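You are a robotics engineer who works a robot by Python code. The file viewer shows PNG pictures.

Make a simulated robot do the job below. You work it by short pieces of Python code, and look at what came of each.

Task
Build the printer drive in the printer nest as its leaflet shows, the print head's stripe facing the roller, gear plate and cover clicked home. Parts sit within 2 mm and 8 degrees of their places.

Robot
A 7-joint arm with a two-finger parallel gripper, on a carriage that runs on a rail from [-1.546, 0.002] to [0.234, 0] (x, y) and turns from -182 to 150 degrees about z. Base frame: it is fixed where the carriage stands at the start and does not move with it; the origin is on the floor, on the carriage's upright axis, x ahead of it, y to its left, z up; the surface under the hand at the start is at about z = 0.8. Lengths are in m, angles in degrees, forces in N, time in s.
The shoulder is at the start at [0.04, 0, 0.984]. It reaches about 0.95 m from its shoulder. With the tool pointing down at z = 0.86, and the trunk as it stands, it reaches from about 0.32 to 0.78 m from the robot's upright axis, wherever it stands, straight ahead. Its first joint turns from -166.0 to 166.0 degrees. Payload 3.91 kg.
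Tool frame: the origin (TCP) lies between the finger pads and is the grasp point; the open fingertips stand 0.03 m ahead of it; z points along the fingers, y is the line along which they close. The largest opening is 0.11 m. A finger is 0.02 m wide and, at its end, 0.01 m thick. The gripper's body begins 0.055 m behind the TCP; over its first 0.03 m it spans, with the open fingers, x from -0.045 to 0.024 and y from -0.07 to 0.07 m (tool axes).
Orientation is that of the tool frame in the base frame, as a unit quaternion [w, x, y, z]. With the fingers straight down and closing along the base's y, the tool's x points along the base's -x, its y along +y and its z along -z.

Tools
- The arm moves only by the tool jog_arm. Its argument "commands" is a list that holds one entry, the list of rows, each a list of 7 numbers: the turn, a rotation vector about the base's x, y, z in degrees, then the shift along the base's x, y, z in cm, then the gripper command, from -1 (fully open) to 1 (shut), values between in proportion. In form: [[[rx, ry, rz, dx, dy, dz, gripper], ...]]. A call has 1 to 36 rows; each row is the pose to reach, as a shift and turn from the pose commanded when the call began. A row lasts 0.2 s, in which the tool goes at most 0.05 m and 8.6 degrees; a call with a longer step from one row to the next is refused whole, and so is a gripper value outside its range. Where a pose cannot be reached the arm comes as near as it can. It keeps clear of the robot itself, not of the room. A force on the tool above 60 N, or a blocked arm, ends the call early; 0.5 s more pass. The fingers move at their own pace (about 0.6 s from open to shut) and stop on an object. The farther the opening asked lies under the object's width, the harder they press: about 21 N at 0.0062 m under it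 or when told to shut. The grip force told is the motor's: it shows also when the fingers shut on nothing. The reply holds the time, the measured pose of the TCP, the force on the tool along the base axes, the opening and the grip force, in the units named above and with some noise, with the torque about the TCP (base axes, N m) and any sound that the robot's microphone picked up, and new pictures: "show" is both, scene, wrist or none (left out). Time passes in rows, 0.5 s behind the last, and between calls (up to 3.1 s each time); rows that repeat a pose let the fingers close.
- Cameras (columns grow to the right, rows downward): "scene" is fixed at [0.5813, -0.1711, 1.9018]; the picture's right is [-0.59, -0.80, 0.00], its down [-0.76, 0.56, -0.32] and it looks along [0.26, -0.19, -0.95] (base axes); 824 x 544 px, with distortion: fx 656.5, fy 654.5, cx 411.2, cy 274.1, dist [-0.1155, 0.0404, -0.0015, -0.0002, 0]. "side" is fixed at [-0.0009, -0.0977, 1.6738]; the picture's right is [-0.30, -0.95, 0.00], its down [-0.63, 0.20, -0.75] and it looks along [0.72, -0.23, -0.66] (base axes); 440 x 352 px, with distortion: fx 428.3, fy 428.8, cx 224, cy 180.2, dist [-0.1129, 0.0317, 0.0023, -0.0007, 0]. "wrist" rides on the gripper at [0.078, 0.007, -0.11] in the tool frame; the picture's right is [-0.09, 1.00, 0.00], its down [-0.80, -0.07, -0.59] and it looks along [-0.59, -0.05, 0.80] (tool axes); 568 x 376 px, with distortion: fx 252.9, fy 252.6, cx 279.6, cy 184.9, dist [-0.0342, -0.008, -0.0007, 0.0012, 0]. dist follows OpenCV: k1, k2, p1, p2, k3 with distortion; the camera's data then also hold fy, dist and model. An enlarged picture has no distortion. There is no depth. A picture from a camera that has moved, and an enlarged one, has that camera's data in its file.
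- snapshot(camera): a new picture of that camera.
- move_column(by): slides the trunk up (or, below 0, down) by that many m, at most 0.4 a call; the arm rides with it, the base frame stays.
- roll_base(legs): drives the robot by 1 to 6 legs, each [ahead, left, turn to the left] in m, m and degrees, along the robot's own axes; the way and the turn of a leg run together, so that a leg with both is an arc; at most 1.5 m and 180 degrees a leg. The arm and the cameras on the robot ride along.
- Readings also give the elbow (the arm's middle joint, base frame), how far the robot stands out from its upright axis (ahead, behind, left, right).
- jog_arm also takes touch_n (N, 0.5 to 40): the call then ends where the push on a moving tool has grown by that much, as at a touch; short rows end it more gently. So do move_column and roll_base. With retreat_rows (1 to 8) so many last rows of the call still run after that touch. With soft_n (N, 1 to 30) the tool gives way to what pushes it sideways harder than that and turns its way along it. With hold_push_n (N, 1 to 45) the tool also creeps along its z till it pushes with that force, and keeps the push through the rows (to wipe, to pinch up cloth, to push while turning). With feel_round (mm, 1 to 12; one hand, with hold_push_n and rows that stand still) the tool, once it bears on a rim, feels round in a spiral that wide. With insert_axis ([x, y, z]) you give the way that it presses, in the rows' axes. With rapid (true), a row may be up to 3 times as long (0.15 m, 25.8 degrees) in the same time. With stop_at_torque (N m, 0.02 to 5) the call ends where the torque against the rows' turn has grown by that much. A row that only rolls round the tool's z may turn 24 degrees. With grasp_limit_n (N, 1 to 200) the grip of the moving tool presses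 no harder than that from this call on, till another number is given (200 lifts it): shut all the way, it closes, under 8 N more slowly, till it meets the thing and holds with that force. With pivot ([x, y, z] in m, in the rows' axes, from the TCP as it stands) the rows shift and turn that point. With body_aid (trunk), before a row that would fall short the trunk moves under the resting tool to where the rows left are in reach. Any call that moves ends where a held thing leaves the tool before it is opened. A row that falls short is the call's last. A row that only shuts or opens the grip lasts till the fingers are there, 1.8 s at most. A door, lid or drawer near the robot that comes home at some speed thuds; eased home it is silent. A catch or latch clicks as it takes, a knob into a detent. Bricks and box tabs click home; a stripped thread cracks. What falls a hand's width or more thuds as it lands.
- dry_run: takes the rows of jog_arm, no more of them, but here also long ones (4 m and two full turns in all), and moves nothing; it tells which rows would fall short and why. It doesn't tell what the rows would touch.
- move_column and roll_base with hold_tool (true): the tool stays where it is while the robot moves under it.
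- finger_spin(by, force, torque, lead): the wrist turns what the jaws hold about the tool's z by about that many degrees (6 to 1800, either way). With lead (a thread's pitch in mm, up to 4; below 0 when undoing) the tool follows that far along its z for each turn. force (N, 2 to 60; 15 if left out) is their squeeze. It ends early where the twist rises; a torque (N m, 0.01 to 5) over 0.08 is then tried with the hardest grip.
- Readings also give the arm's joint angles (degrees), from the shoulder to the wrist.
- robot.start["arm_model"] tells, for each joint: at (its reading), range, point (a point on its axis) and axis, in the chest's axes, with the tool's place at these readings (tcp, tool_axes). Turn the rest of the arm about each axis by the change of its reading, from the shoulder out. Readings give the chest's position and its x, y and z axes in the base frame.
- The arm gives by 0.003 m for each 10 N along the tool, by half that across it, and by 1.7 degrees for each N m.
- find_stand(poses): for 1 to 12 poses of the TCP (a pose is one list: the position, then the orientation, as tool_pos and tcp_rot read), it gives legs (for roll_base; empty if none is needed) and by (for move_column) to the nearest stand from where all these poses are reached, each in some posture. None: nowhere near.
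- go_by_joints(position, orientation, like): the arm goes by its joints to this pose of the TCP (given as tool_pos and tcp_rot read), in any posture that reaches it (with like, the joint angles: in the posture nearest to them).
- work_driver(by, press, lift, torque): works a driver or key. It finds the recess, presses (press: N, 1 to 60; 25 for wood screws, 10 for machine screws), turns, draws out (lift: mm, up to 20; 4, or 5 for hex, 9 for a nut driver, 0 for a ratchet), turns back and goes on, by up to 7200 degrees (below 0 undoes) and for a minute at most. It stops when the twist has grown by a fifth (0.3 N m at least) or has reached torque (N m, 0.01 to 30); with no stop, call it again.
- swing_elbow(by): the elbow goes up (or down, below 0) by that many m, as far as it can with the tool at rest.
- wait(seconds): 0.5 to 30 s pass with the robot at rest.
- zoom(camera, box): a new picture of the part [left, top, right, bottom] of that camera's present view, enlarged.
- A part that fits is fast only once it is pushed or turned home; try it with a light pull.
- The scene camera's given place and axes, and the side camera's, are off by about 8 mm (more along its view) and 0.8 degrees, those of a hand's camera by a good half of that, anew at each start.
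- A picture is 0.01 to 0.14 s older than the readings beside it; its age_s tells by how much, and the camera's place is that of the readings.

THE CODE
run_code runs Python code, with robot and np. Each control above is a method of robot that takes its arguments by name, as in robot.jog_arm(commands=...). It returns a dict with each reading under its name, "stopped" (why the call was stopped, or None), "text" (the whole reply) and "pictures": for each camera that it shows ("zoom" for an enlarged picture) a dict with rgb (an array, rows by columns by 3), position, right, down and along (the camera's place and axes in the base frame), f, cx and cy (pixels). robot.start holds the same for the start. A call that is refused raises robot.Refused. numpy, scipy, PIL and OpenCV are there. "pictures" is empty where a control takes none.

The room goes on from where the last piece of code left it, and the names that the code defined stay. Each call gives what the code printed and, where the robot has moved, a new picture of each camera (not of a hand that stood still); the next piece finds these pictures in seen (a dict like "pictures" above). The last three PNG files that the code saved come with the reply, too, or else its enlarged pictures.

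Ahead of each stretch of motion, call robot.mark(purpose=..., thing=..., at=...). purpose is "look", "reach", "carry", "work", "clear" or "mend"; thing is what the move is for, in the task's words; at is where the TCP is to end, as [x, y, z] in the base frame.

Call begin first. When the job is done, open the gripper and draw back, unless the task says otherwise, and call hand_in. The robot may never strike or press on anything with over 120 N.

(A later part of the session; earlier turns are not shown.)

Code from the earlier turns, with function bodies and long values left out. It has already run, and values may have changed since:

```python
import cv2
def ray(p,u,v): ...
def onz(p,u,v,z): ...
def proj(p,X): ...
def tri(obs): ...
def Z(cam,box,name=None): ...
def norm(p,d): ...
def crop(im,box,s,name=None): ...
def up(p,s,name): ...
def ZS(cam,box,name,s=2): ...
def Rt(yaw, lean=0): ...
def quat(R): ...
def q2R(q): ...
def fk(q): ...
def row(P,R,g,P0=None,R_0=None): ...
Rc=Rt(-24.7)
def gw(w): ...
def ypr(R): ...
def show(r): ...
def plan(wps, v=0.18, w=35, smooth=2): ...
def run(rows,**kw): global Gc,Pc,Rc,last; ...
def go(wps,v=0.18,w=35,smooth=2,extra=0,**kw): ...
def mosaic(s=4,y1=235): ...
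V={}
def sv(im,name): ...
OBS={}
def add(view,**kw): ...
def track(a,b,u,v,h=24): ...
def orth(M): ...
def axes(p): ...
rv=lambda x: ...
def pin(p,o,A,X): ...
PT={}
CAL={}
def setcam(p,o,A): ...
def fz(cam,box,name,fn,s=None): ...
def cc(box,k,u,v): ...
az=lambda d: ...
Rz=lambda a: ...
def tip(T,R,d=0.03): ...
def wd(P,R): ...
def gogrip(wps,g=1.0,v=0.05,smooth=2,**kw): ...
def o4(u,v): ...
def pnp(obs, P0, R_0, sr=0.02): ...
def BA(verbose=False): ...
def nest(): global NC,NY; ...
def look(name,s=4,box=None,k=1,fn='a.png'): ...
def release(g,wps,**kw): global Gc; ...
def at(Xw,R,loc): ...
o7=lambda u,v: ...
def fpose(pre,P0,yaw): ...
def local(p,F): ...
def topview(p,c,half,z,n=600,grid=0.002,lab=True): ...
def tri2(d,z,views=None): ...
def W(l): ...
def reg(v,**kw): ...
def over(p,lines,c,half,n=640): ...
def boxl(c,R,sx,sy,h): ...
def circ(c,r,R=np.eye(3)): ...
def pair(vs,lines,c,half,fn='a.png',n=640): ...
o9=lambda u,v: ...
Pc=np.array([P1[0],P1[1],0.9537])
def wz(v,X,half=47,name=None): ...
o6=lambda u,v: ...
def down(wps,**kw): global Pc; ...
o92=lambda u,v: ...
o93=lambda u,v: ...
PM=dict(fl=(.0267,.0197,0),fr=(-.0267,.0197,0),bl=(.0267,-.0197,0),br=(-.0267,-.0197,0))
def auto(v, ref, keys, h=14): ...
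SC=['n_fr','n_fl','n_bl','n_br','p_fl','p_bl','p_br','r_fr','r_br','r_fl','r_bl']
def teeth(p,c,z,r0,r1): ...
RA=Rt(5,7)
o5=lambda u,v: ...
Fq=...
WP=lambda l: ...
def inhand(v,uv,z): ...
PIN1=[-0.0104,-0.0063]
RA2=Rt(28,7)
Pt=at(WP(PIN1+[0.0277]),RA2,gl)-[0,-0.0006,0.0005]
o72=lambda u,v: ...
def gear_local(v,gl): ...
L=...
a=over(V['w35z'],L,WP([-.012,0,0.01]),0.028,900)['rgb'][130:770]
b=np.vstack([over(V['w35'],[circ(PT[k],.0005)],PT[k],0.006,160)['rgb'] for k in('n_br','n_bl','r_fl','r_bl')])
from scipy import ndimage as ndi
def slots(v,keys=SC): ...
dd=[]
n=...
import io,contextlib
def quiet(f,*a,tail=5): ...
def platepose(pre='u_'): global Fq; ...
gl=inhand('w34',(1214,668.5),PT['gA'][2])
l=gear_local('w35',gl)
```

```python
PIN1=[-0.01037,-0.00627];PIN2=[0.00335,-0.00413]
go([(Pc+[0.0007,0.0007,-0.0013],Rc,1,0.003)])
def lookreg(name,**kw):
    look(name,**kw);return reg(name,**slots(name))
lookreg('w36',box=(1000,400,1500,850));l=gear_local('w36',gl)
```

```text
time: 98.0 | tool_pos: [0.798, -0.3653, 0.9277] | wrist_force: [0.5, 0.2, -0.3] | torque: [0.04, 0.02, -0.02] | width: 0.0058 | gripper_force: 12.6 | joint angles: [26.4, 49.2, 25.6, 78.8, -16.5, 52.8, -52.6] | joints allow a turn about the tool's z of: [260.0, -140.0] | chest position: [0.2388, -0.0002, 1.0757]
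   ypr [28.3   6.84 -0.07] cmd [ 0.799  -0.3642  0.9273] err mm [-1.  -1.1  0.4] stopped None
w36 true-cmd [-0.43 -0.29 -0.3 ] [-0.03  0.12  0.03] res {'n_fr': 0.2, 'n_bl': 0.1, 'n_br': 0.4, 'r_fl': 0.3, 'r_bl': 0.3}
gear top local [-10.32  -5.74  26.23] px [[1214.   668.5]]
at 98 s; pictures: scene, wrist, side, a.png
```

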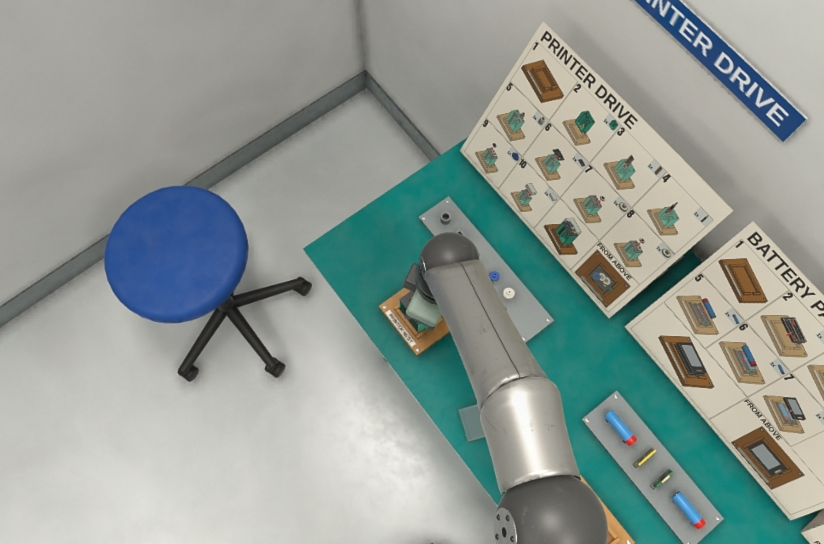

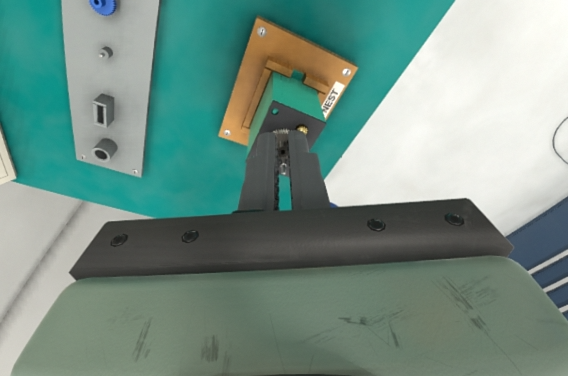

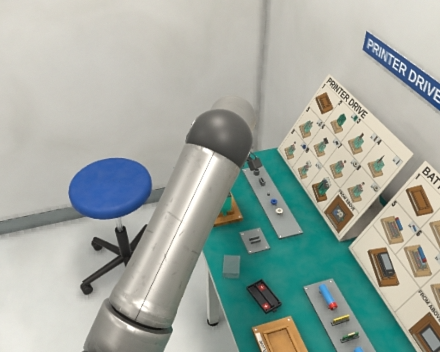

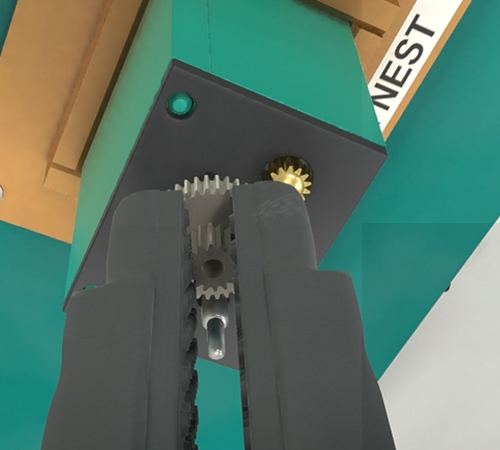

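```python
P1=Pc+[-0.00003,-0.00042,-0.0002]
r=down([(P1,Rc,1,0.002),(P1+[0,0,-0.004],Rc,1,0.007),(P1+[0,0,-0.0165],Rc,1,0.012)],touch_n=5)
lookreg('w37',box=(1000,400,1500,850));l=gear_local('w37',gl)
```

```text
time: 100.7 | tool_pos: [0.799, -0.3643, 0.9117] | wrist_force: [0.2, 0.2, 1.7] | torque: [0.01, -0.02, 0.03] | width: 0.0058 | gripper_force: 13.0 | joint angles: [26.2, 50.6, 25.1, 79.1, -16.9, 51.2, -52.5] | joints allow a turn about the tool's z of: [270.0, -140.0] | chest position: [0.2387, -0.0002, 1.0757]
   ypr [28.3   6.84 -0.07] cmd [ 0.7989 -0.3646  0.9106] err mm [0.1 0.3 1.1] stopped None
w37 true-cmd [-0.55 -0.42  0.1 ] [-0.02  0.11  0.04] res {'n_fr': 0.1, 'n_bl': 0.5, 'n_br': 0.1, 'r_fl': 0.2, 'r_bl': 0.4}
gear top local [-10.49  -6.28   9.93] px [[1214.   668.5]]
at 101 s; pictures: scene, wrist, side, a.png
```

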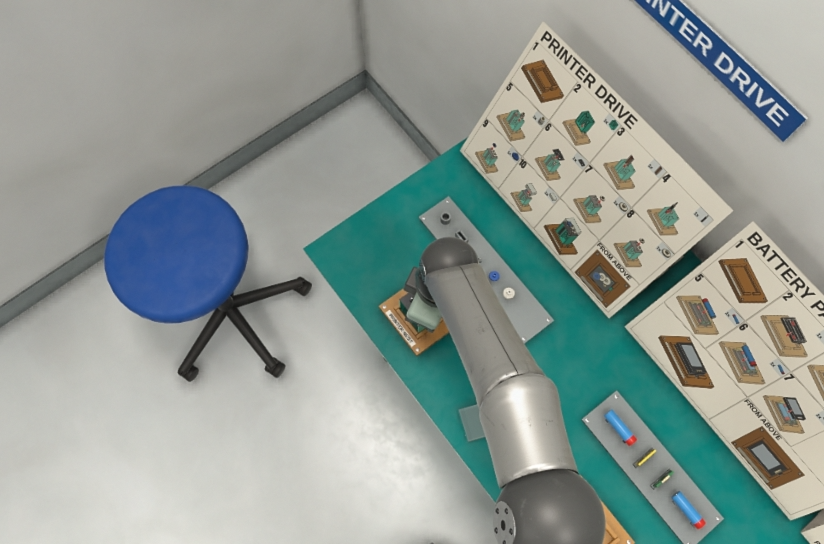

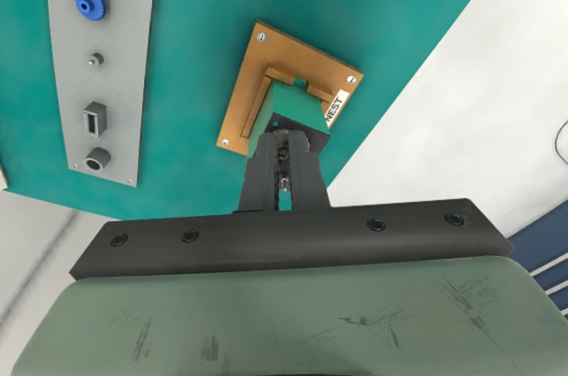

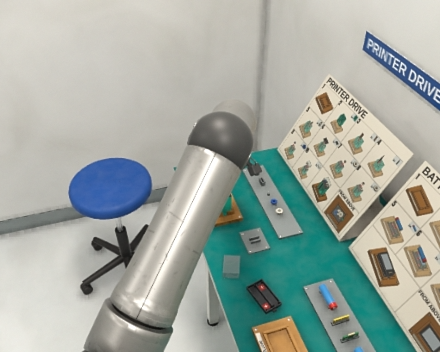

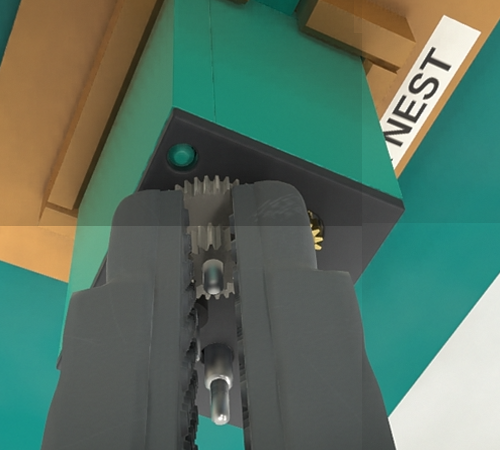

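```python
Pup=Pc+[0,0,0.024]
robot.mark(purpose='clear',thing='first white gear',at=Pup.tolist())
release(gw(0.0125),[(Pup,Rc,gw(0.0125))],v=0.06,smooth=1)
lookreg('w38',box=(1000,350,1500,850),fn='b.png')
RB_=Rt(46,0);PB=at([PT['gB'][0],PT['gB'][1],0.8166],RB_,[0.0035,0,0.031])
robot.mark(purpose='reach',thing='second white gear',at=PB.tolist())
go([(Pc+[-0.018,-0.048,0.0],Rt(35,4),gw(0.016)),(PB+[0.001,0.002,0.026],RB_,gw(0.02)),(PB+[0,0,0.012],RB_,gw(0.02),0.025)],v=0.13,smooth=3)
e=lookreg('w39',box=(500,0,1900,900))
fz('scene',[385,275,455,335],'sJ','c.png');
```

```text
time: 102.1 | tool_pos: [0.7987, -0.3665, 0.9352] | wrist_force: [0.4, -1.1, 0.5] | torque: [0.01, 0.02, -0.01] | width: 0.013 | gripper_force: 0.2 | joint angles: [26.5, 48.5, 25.7, 78.7, -16.2, 53.5, -52.8] | joints allow a turn about the tool's z of: [260.0, -140.0] | chest position: [0.2388, -0.0002, 1.0757]
   ypr [28.3   6.84 -0.07] cmd [ 0.7989 -0.3646  0.9346] err mm [-0.2 -1.9  0.6] stopped None
w38 true-cmd [-1.24 -0.53  0.14] [-0.05  0.11  0.04] res {'n_fr': 0.2, 'n_bl': 0.3, 'n_br': 0.2, 'r_fl': 0.2, 'r_bl': 0.4}
time: 105.0 | tool_pos: [0.7501, -0.5036, 0.8595] | wrist_force: [0.5, -0.3, -0.5] | torque: [0.0, -0.01, 0.01] | width: 0.0198 | gripper_force: 0.0 | joint angles: [32.3, 64.0, 23.7, 59.6, -24.3, 60.7, -79.7] | joints allow a turn about the tool's z of: [280.0, -100.0] | chest position: [0.2388, -0.0003, 1.0757]
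   ypr [46.16  0.21 -0.09] cmd [ 0.7504 -0.5032  0.8596] err mm [-0.3 -0.4 -0.1] stopped None
w39 true-cmd [-0.41 -0.51  0.49] [ 0.18 -0.15  0.12] res {'p_fl': 1.0, 'p_bl': 1.0, 'p_br': 1.4, 'r_fr': 1.5}
at 105 s; pictures: scene, wrist, side, b.png, a.png, c.png
```

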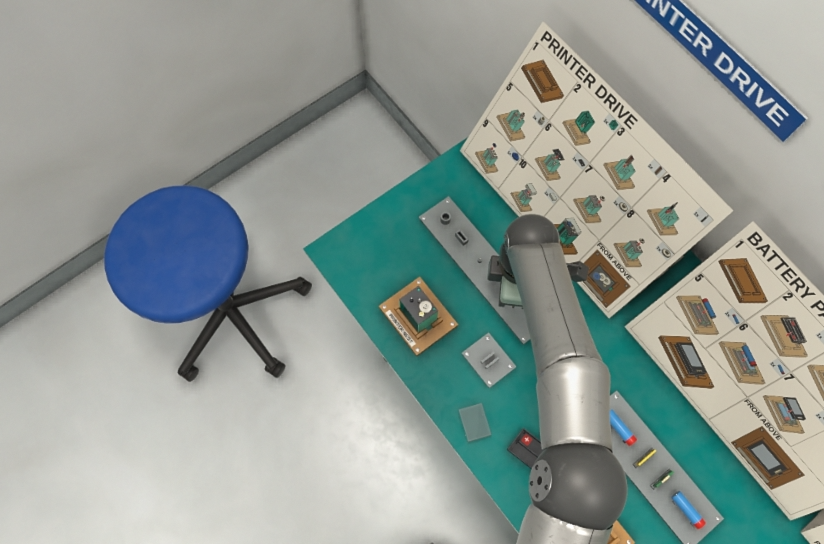

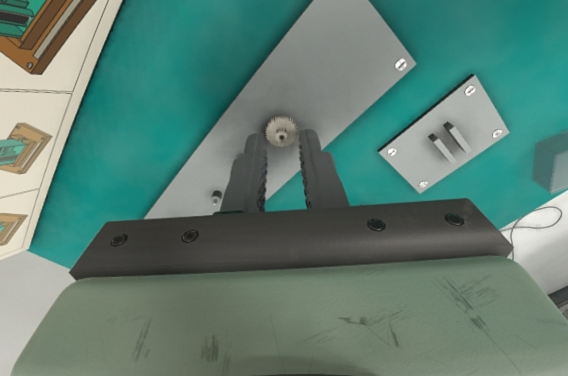

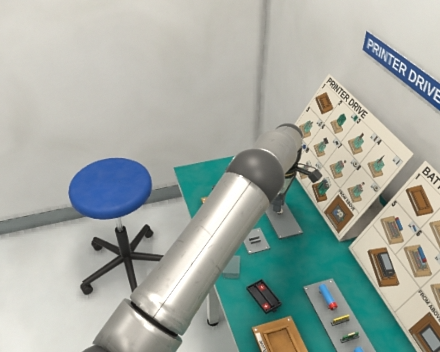

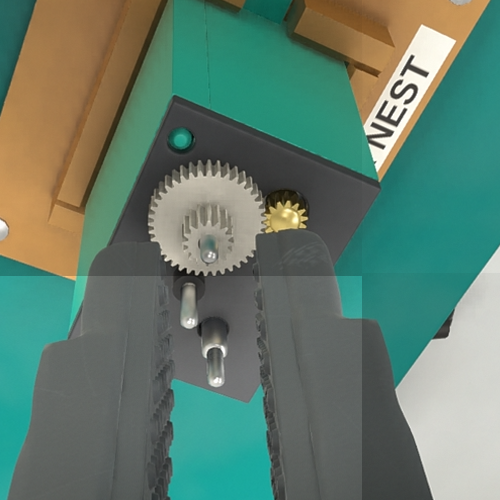

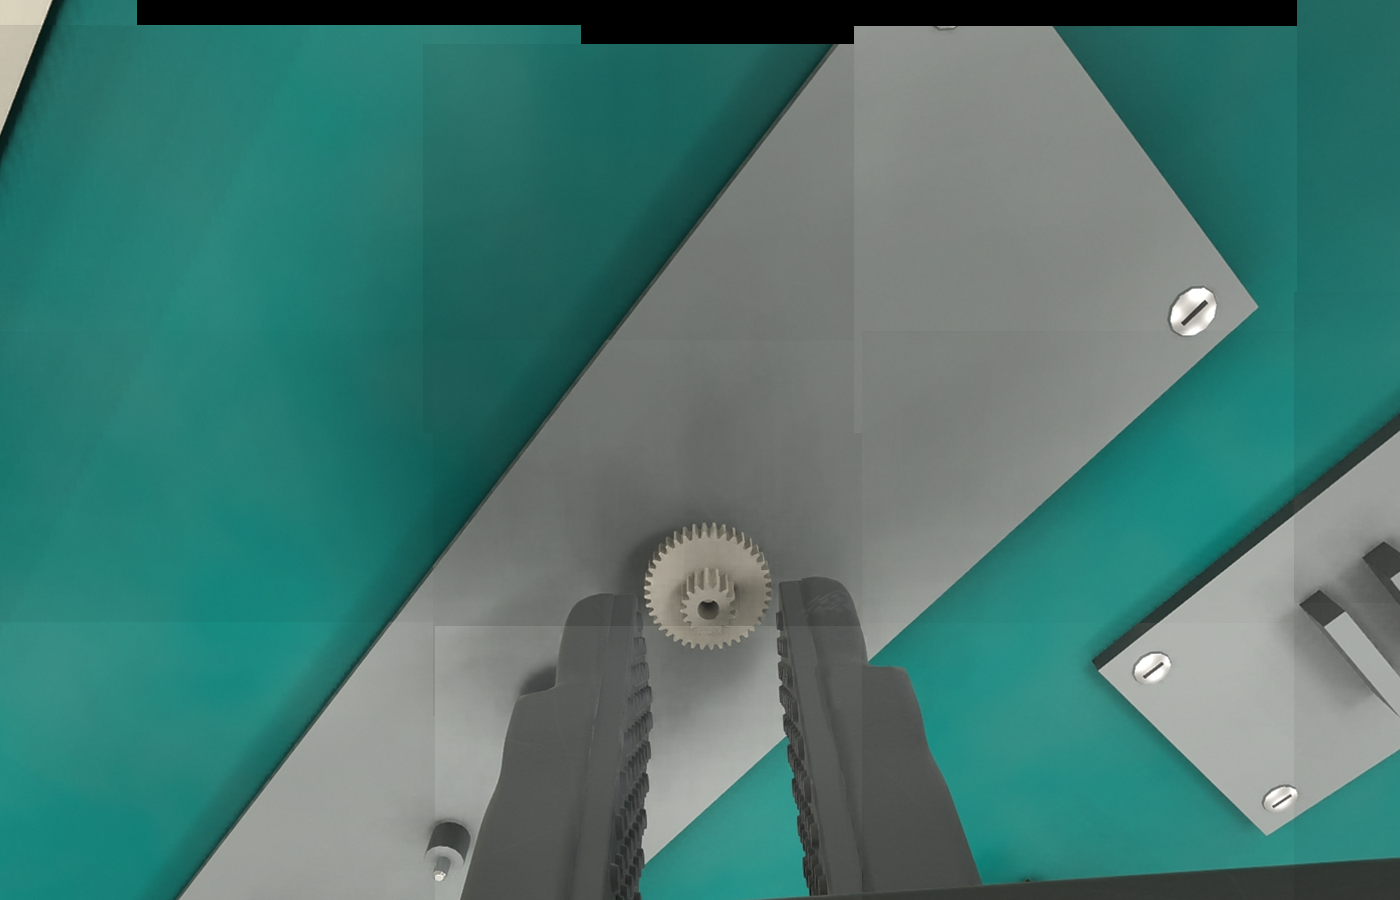

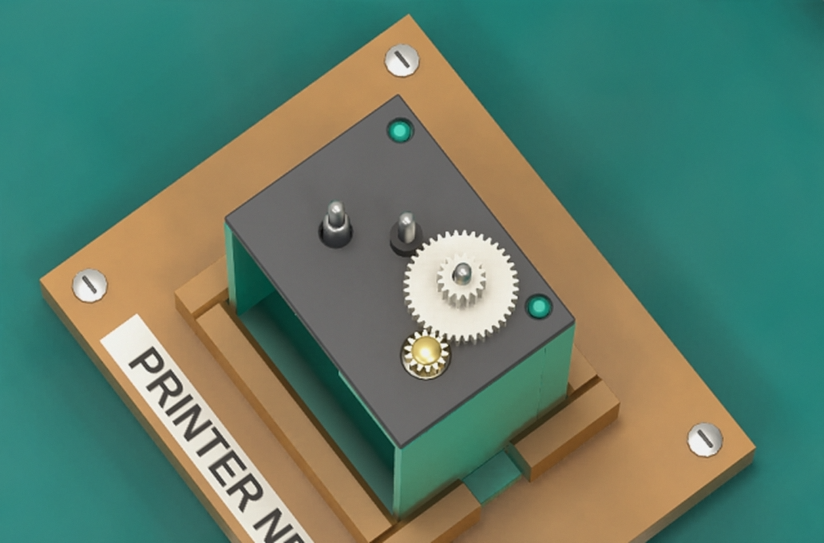

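```python
e=reg('w39',gB=o5(708.5,610),peg=o5(439,877))
def shift(a,b,pts,z):
    out=[]
    for u,v in pts:
        g=lambda im,h:cv2.resize(cv2.cvtColor(im[v-h:v+h+1,u-h:u+h+1],cv2.COLOR_RGB2GRAY),None,fx=8,fy=8,interpolation=cv2.INTER_CUBIC)
        m=cv2.matchTemplate(g(V[b]['rgb'],24),g(V[a]['rgb'],15),cv2.TM_CCOEFF_NORMED);_,s,_,(i,j)=cv2.minMaxLoc(m)
        out.append(onz(V[b],u+i/8-9,v+j/8-9,z)-onz(V[a],u,v,z))
    print('shift mm',(np.array(out)[:,:2]*1000).round(2).tolist());return np.mean(out,0)
REFP=[(400,131),(538,307),(226,218),(402,445)]
sh=shift('sI','sJ',REFP,0.875)
gogrip([(PB-e,RB_,gw(0.015))],v=0.025,grasp_limit_n=15)
lookreg('w40',box=(1100,550,1320,750),k=3);
```

```text
w39 true-cmd [-0.57 -0.65 -0.77] [ 0.53 -0.01 -0.04] res {'p_fl': 1.4, 'p_bl': 1.1, 'p_br': 0.7, 'r_fr': 1.5, 'gB': 0.2, 'peg': 1.8}
shift mm [[0.09, -0.04], [0.11, -0.17], [0.02, -0.01], [0.04, -0.17]]
time: 107.3 | tool_pos: [0.7517, -0.503, 0.8492] | wrist_force: [0.4, 0.5, -0.9] | torque: [-0.03, 0.03, -0.01] | width: 0.0058 | gripper_force: 13.4 | joint angles: [32.0, 65.0, 23.5, 59.3, -24.4, 60.0, -79.6] | joints allow a turn about the tool's z of: [280.0, -100.0] | chest position: [0.2388, -0.0002, 1.0757]
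   ypr [46.16  0.21 -0.09] cmd [ 0.751  -0.5025  0.8484] err mm [ 0.7 -0.5  0.8] stopped None
w40 true-cmd [ 0.33 -0.32  1.41] [ 0.25 -0.16  0.13] res {'p_fl': 1.2, 'p_bl': 1.1, 'p_br': 1.5, 'r_fr': 1.7}
at 107 s; pictures: scene, wrist, side, a.png
```

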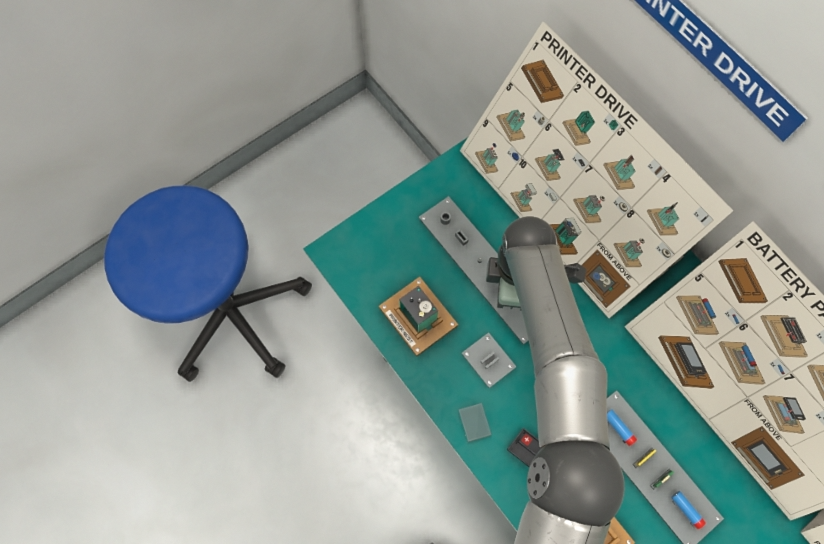

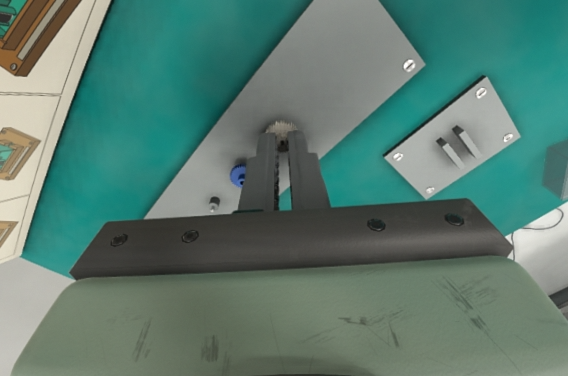

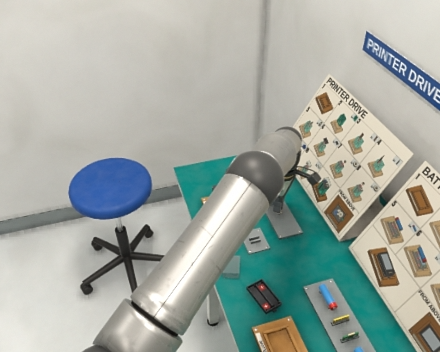

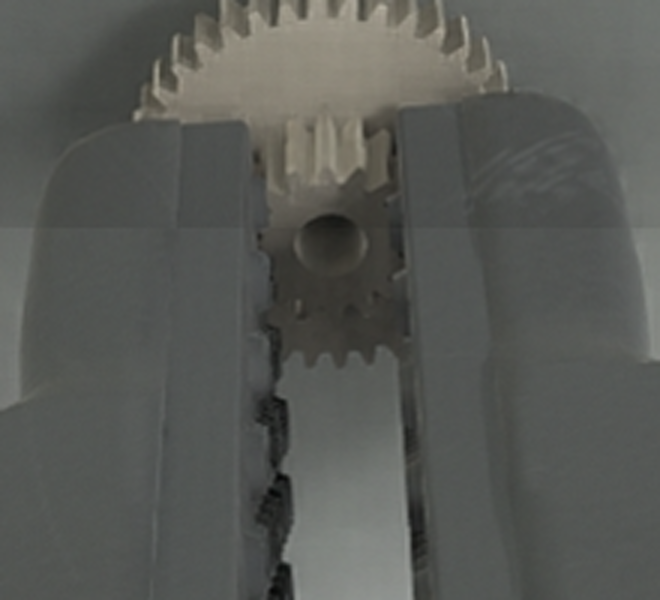

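```python
bore=cc((1100,550),3,331,246)
add('w40',gB=bore,**auto('w40','w39',['peg']))
quiet(BA,tail=4);nest();platepose();Fq=(Fq[0]+sh,Fq[1])
gl=inhand('w40',bore,PT['gB'][2]);print(PT['gB'])
assert 0.024<gl[2]<0.028
Pt=at(WP(PIN2+[0.0275]),RB_,gl)-[-0.0004,-0.0004,0.0]
robot.mark(purpose='carry',thing='second white gear',at=(Pt-[0,0,0.0133]).tolist())
go([(Pc+[0,0,0.016],RB_,1,0.04),(Pc+[0.02,0.045,0.088],RB_,1),(Pt+[0,0,0.011],RB_,1),(Pt,RB_,1,0.012)],v=0.12,smooth=2)
lookreg('w41',box=(900,300,1600,900));l=gear_local('w41',gl);print(bore)
```

```text
mount [  72.5     3.21 -110.82] [-0.42  0.57 -0.34] sd [0.21 0.19 0.31] padhalf 9.68 fing rms 2.93
w37 vs meas [-0.5  -0.76 -0.97] vs cmd [-0.43 -0.42  0.14] [-0.06  0.1   0.07] rms 0.15
w38 vs meas [-0.89  1.3  -0.43] vs cmd [-1.13 -0.56  0.18] [-0.08  0.1   0.06] rms 0.11
w39 vs meas [ 0.08  0.3  -0.45] vs cmd [-0.25 -0.13 -0.55] [ 0.22 -0.01  0.01] rms 0.49
w40 vs meas [-0.37  0.59 -0.4 ] vs cmd [0.33 0.12 0.43] [ 0.31 -0.11  0.01] rms 0.51
  big sB peg [-0.6  2.5]
  big w1b motor [-1.1  3.1]
NC [ 0.8132 -0.3561  0.8115] -0.11
pose [ 0.8134 -0.3563  0.8748] zyx [-0.48 -0.15 -0.07] sd mm [0.05 0.05 0.15] res [-0.9  1.2  1.9 -1.  -2.5  1.5  0.5  0.8 -0.3 -1.6  0.3 -0.   0.6  0.3
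  0.  -0.3 -1.1 -2.4 -1.1  0.2]
world [ 0.7483 -0.5054  0.8224] in hand [ 4.36  0.03 26.4 ]
[ 0.74820199 -0.5054511   0.82238414]
time: 111.1 | tool_pos: [0.8203, -0.3577, 0.9295] | wrist_force: [0.4, 0.3, -0.1] | torque: [0.03, 0.0, -0.01] | width: 0.0058 | gripper_force: 12.6 | joint angles: [21.8, 52.7, 26.0, 71.3, -23.2, 61.1, -64.4] | joints allow a turn about the tool's z of: [280.0, -120.0] | chest position: [0.2389, -0.0009, 1.075]
   ypr [46.16  0.21 -0.09] cmd [ 0.8202 -0.357   0.9287] err mm [ 0.1 -0.7  0.8] stopped None
w41 true-cmd [ 0.21 -0.44 -0.12] [ 0.07 -0.09  0.  ] res {'n_fr': 0.2, 'n_bl': 0.3, 'n_br': 0.2, 'r_fl': 0.2, 'r_bl': 0.3}
gear top local [ 4.   -4.13 27.37] px [[1210.   631.7]]
(1210.0, 631.6666666666666)
at 111 s; pictures: scene, wrist, side, a.png
```

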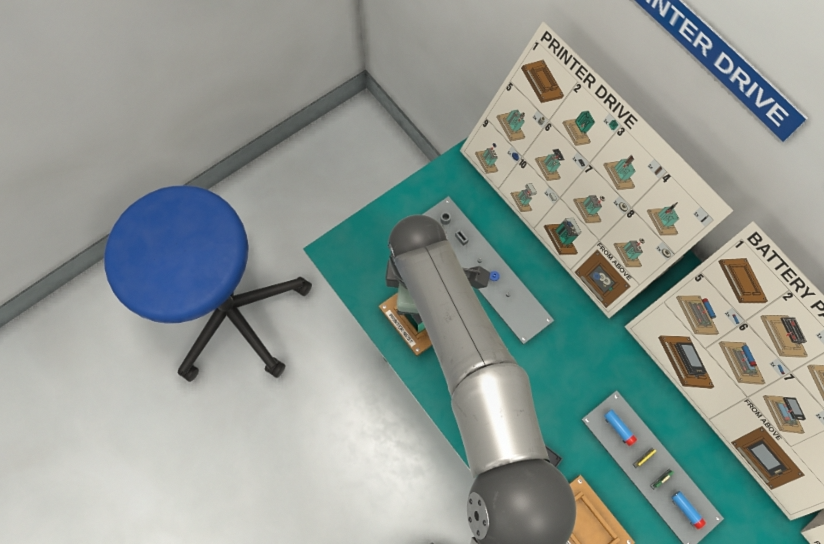

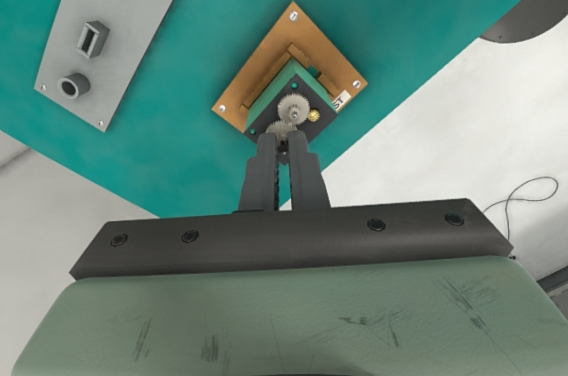

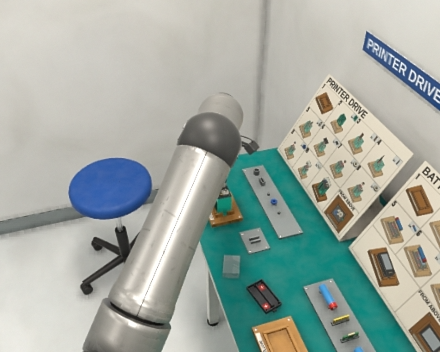

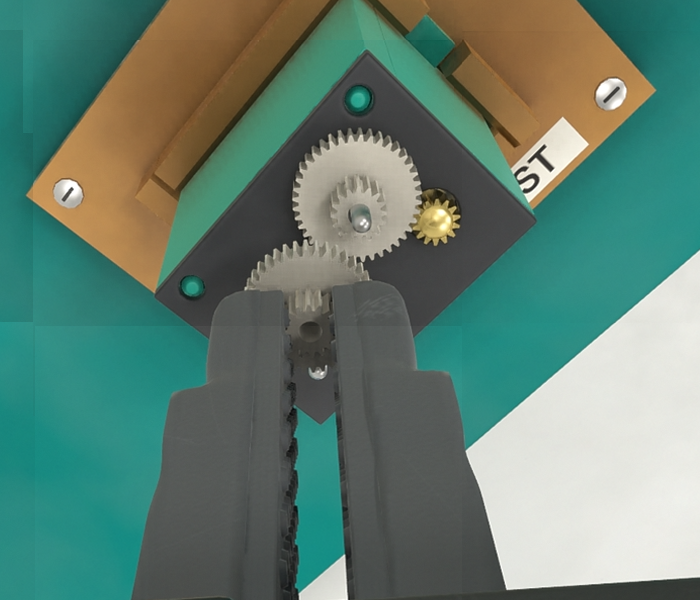

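```python
d1=onz(V['w41'],*o93(358.5,100),PT['u_pgR'][2])-PT['u_pgR']-sh;d2=onz(V['w41'],*o93(362.5,223),PT['u_pin1'][2])-PT['u_pin1']-sh
print((d1*1000).round(2),(d2*1000).round(2));assert np.abs(d1).max()<0.0004
P1=Pc+[-0.0005,-0.0001,-0.001]
r=down([(P1,Rc,1,0.003),(P1+[0,0,-0.004],Rc,1,0.007),(P1+[0,0,-0.0132],Rc,1,0.011)],touch_n=5)
lookreg('w42',box=(1000,400,1500,850));l=gear_local('w42',gl)
```

```text
[0.23 0.17 0.  ] [0.07 0.34 0.  ]
time: 113.6 | tool_pos: [0.8201, -0.3581, 0.9173] | wrist_force: [0.3, 0.2, 1.5] | torque: [-0.04, -0.03, 0.02] | width: 0.0058 | gripper_force: 12.8 | joint angles: [21.7, 53.4, 25.6, 72.0, -23.5, 59.5, -64.1] | joints allow a turn about the tool's z of: [280.0, -120.0] | chest position: [0.2388, -0.0009, 1.0751]
   ypr [46.16  0.17 -0.2 ] cmd [ 0.8197 -0.3571  0.9145] err mm [ 0.4 -1.   2.8] stopped None
w42 true-cmd [-0.04  0.07  1.39] [-0.   -0.14  0.02] res {'n_fr': 0.3, 'n_bl': 0.2, 'n_br': 0.2, 'r_fl': 0.3, 'r_bl': 0.2}
gear top local [ 3.24 -3.75 14.69] px [[1210.   631.7]]
at 114 s; pictures: scene, wrist, side, a.png
```

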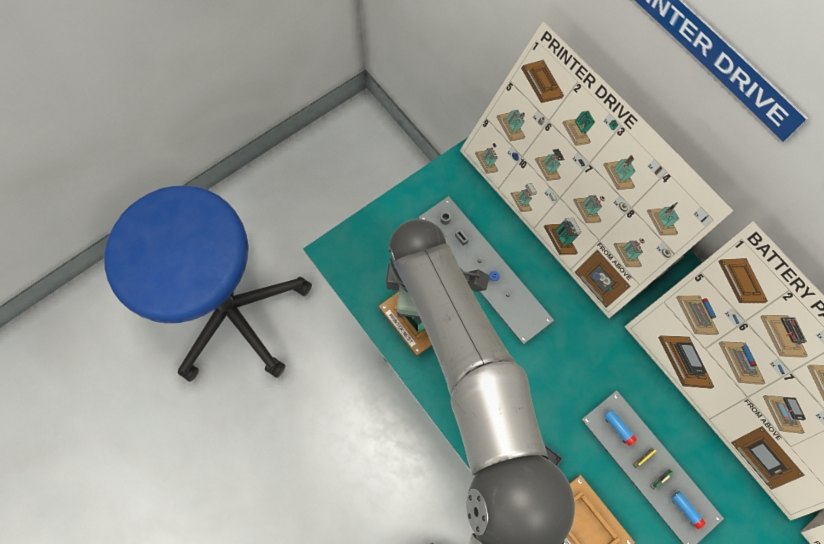

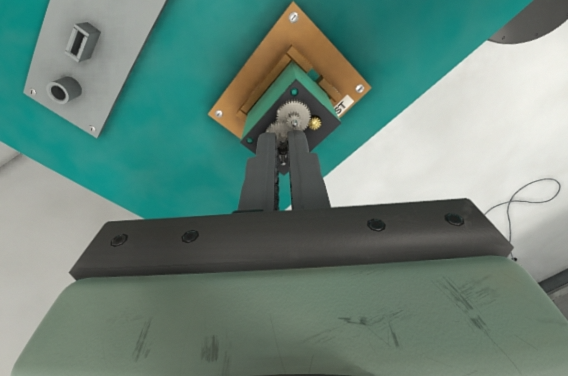

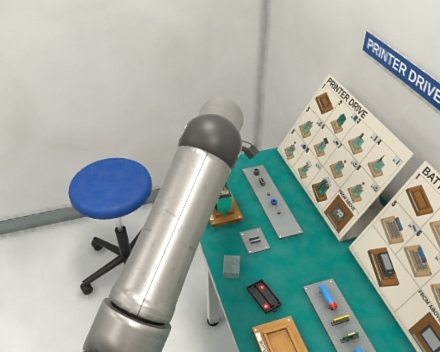

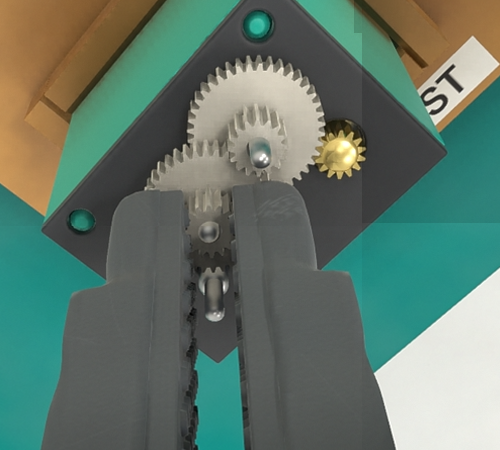

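```python
Pup=Pc+[0,0,0.024]
robot.mark(purpose='clear',thing='second white gear',at=Pup.tolist())
release(gw(0.0125),[(Pup,Rc,gw(0.0125))],v=0.06,smooth=1)
lookreg('w43',box=(1000,300,1500,800),fn='b.png')
PB=at([PT['gBlue'][0],PT['gBlue'][1],PT['gBlue'][2]-0.0053],RB_,[0.004,0,0.031]);print(wd(PB,RB_),PT['gBlue'])
robot.mark(purpose='reach',thing='blue gear',at=PB.tolist())
go([(Pc+[-0.01,-0.05,0.0],RB_,gw(0.016)),(PB+[0.001,0.002,0.026],RB_,gw(0.02)),(PB+[0,0,0.012],RB_,gw(0.02),0.025)],v=0.13,smooth=3)
e=lookreg('w44',box=(500,0,1900,900))
fz('scene',[385,275,455,335],'sK','c.png');
```

```text
time: 115.5 | tool_pos: [0.8201, -0.3575, 0.9374] | wrist_force: [0.4, -0.2, 0.0] | torque: [0.02, 0.01, 0.03] | width: 0.013 | gripper_force: 0.1 | joint angles: [21.9, 51.9, 26.1, 71.2, -22.9, 61.8, -64.6] | joints allow a turn about the tool's z of: [270.0, -120.0] | chest position: [0.2389, -0.001, 1.075]
   ypr [46.16  0.17 -0.2 ] cmd [ 0.8197 -0.3571  0.9385] err mm [ 0.4 -0.4 -1.1] stopped None
w43 true-cmd [ 0.58 -0.32 -0.69] [ 0.02 -0.12  0.01] res {'n_fr': 0.3, 'n_bl': 0.2, 'n_br': 0.3, 'r_fl': 0.3, 'r_bl': 0.3}
0.7089569332388536 [ 0.78822657 -0.50558946  0.8223137 ]
time: 118.3 | tool_pos: [0.7926, -0.5033, 0.86] | wrist_force: [0.7, -0.7, -0.5] | torque: [0.02, 0.01, 0.01] | width: 0.0189 | gripper_force: 0.1 | joint angles: [27.4, 69.6, 23.5, 46.9, -24.0, 67.1, -79.8] | joints allow a turn about the tool's z of: [270.0, -100.0] | chest position: [0.2389, -0.0009, 1.075]
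   ypr [4.605e+01 4.000e-02 1.100e-01] cmd [ 0.791  -0.5027  0.86  ] err mm [ 1.6 -0.6 -0. ] stopped None
w44 true-cmd [ 0.44  0.08 -0.22] [ 0.12 -0.02  0.05] res {'n_br': 0.2, 'p_fl': 0.6, 'p_bl': 0.6, 'p_br': 0.4, 'r_fr': 0.5}
at 118 s; pictures: scene, wrist, side, b.png, a.png, c.png
```

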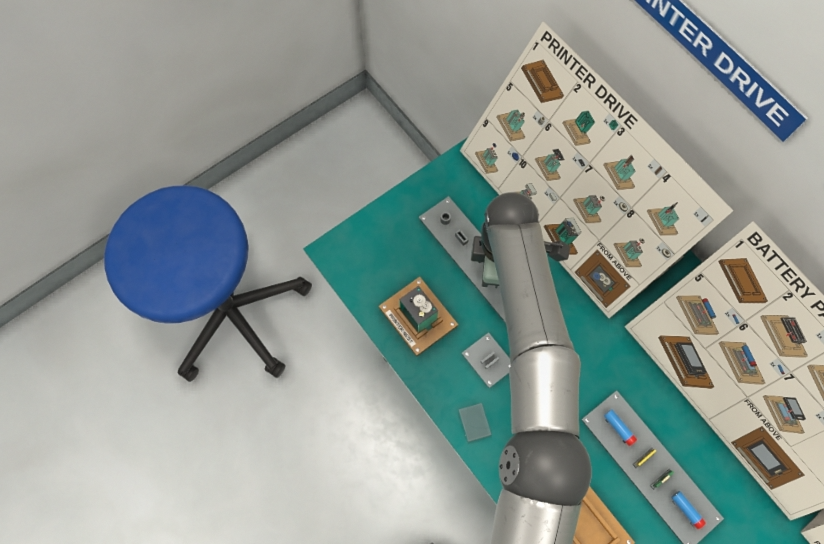

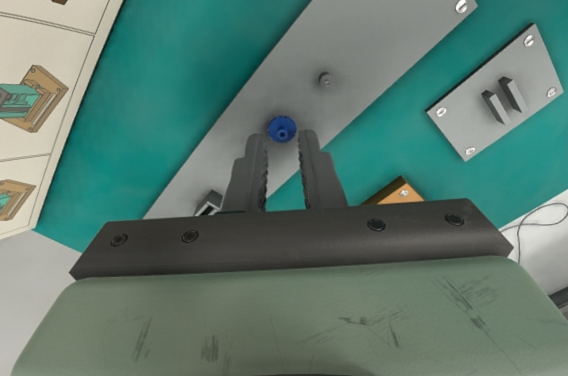

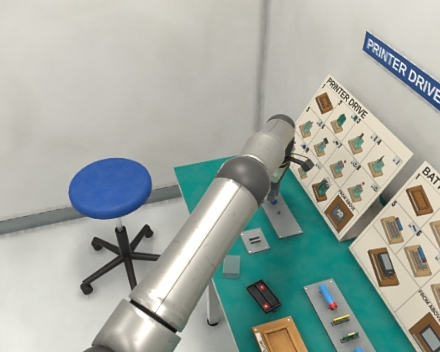

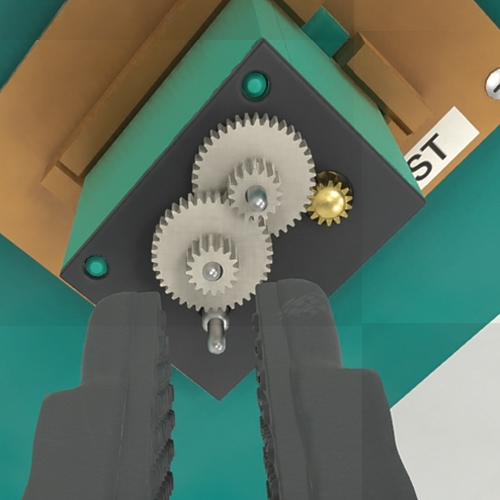

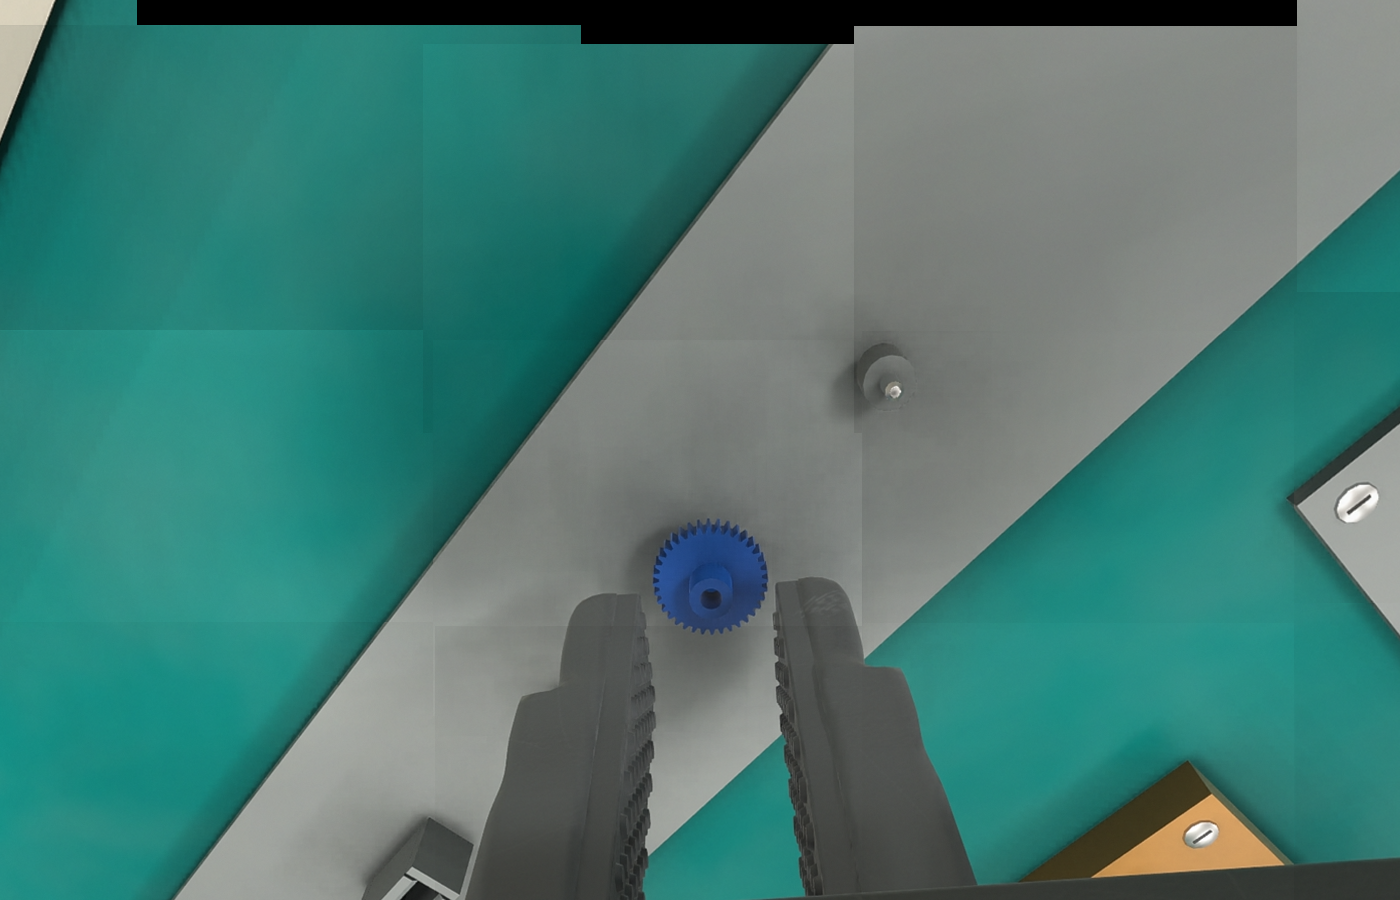

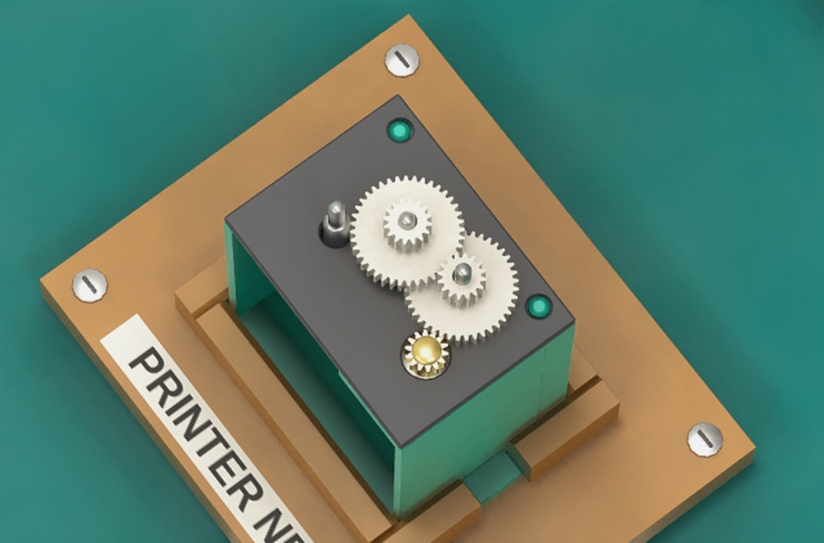

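```python
e=reg('w44',gBlue=o5(711,599))
sh2=shift('sJ','sK',REFP,0.875)
X,r_=tri([(V['sK'],336,208.5),(V['w43'],1217.5,647),(V['w32'],*o92(383,375)),(V['w38'],1216,729)]);RT=Fq[1].T@(X-Fq[0]);print('roller tip',(RT*1000).round(2),r_)
X,r_=tri([(V['sK'],408,220.5),(V['w43'],1212.5,571)]);print('gear2 top',(Fq[1].T@(X-Fq[0])*1000).round(2),r_)
gogrip([(PB-e,RB_,gw(0.015))],v=0.025,grasp_limit_n=15)
lookreg('w45',box=(1100,550,1320,750),k=3)
im=crop(V['w45']['rgb'],(1100,550,1320,750),3);sv((255*(im/255.)**0.6).astype(np.uint8),'a.png')
```

```text
w44 true-cmd [ 0.52  0.04 -0.1 ] [ 0.1  -0.01  0.07] res {'n_br': 0.4, 'p_fl': 0.6, 'p_bl': 0.8, 'p_br': 0.6, 'r_fr': 0.3, 'gBlue': 0.4}
shift mm [[0.01, 0.02], [0.02, -0.01], [-0.02, 0.01], [-0.05, -0.02]]
roller tip [12.13  5.35 16.67] [0.0001 0.0004 0.0001 0.0003]
gear2 top [ 3.   -3.87 15.13] [0.0001 0.0001]
time: 120.7 | tool_pos: [0.7913, -0.502, 0.8495] | wrist_force: [0.4, 0.1, 0.1] | torque: [0.0, 0.0, -0.01] | width: 0.0058 | gripper_force: 12.4 | joint angles: [27.4, 70.4, 23.3, 47.1, -24.1, 66.0, -79.7] | joints allow a turn about the tool's z of: [270.0, -100.0] | chest position: [0.2389, -0.0009, 1.075]
   ypr [4.605e+01 4.000e-02 1.100e-01] cmd [ 0.7905 -0.5028  0.8481] err mm [0.8 0.8 1.4] stopped None
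w45 true-cmd [0.19 0.45 0.06] [ 0.14 -0.05  0.07] res {'p_fl': 0.7, 'p_bl': 0.4, 'p_br': 0.7, 'r_fr': 0.6}
at 121 s; pictures: scene, wrist, side, a.png
```

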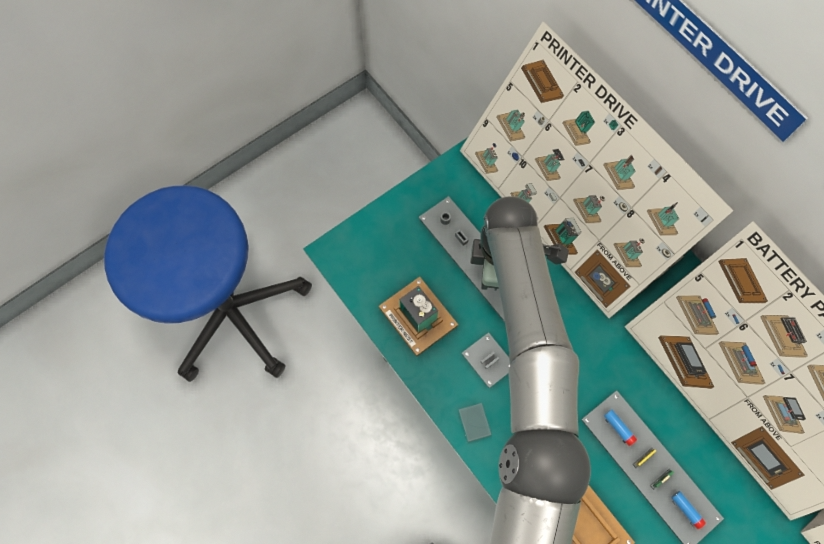

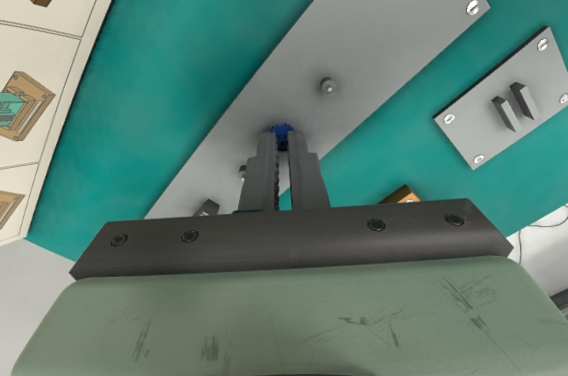

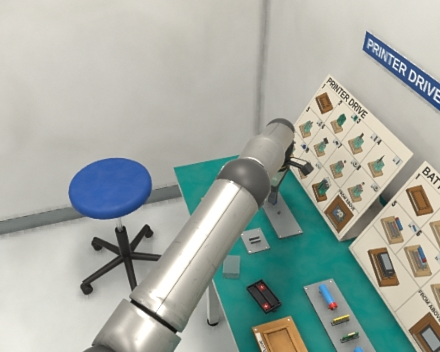

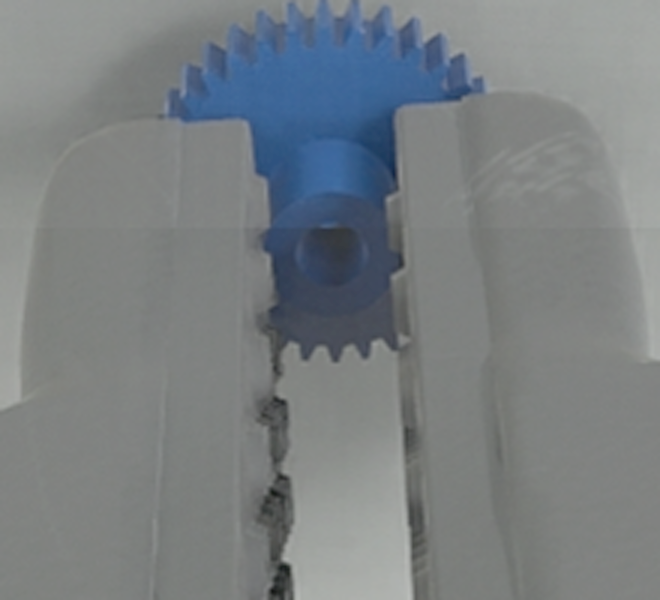

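```python
bore=cc((1100,550),3,331,255)
reg('w45',gBlue=bore)
gl=inhand('w45',bore,PT['gBlue'][2]);assert 0.024<gl[2]<0.028
Pt=at(WP([RT[0],RT[1],0.0302]),RB_,gl)-[0.0002,-0.0002,0.0]
robot.mark(purpose='carry',thing='blue gear',at=(Pt-[0,0,0.0115]).tolist())
go([(Pc+[0,0,0.016],RB_,1,0.04),(Pc+[0.01,0.045,0.09],RB_,1),(Pt+[0,0,0.011],RB_,1),(Pt,RB_,1,0.012)],v=0.12,smooth=2)
lookreg('w46',box=(900,300,1600,900));l=gear_local('w46',gl)
fz('side',[200,170,240,202],'e1','b.png')
c=PT['pl_pin2']-[0,0,0.015]
pair(['w6','w18','dC'],[circ(c,.003),circ(c+[0,0,.0045],.003)],c+[0,0,.005],0.012,'c.png',400);print(c)
```

```text
w45 true-cmd [0.37 0.11 0.39] [ 0.14 -0.03  0.05] res {'p_fl': 1.3, 'p_bl': 1.3, 'p_br': 1.1, 'r_fr': 0.2, 'gBlue': 1.3}
world [ 0.7881 -0.5054  0.8223] in hand [ 3.97  0.   26.18]
time: 124.2 | tool_pos: [0.8281, -0.3466, 0.9334] | wrist_force: [0.6, 0.4, 0.0] | torque: [-0.03, 0.03, 0.02] | width: 0.0058 | gripper_force: 12.6 | joint angles: [20.5, 52.7, 26.0, 70.6, -23.4, 61.7, -63.2] | joints allow a turn about the tool's z of: [270.0, -120.0] | chest position: [0.2389, -0.001, 1.0752]
   ypr [4.605e+01 4.000e-02 1.100e-01] cmd [ 0.8281 -0.3481  0.9312] err mm [-0.   1.5  2.2] stopped None
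w46 true-cmd [0.17 0.33 0.81] [0.03 0.   0.04] res {'n_fr': 0.1, 'n_bl': 0.3, 'r_fl': 0.1, 'r_bl': 0.1}
gear top local [12.09  5.88 31.01] px [[1210.   634.7]]
[ 0.67641172 -0.39978886  0.81405039]
at 124 s; pictures: scene, wrist, side, a.png, b.png, c.png
```

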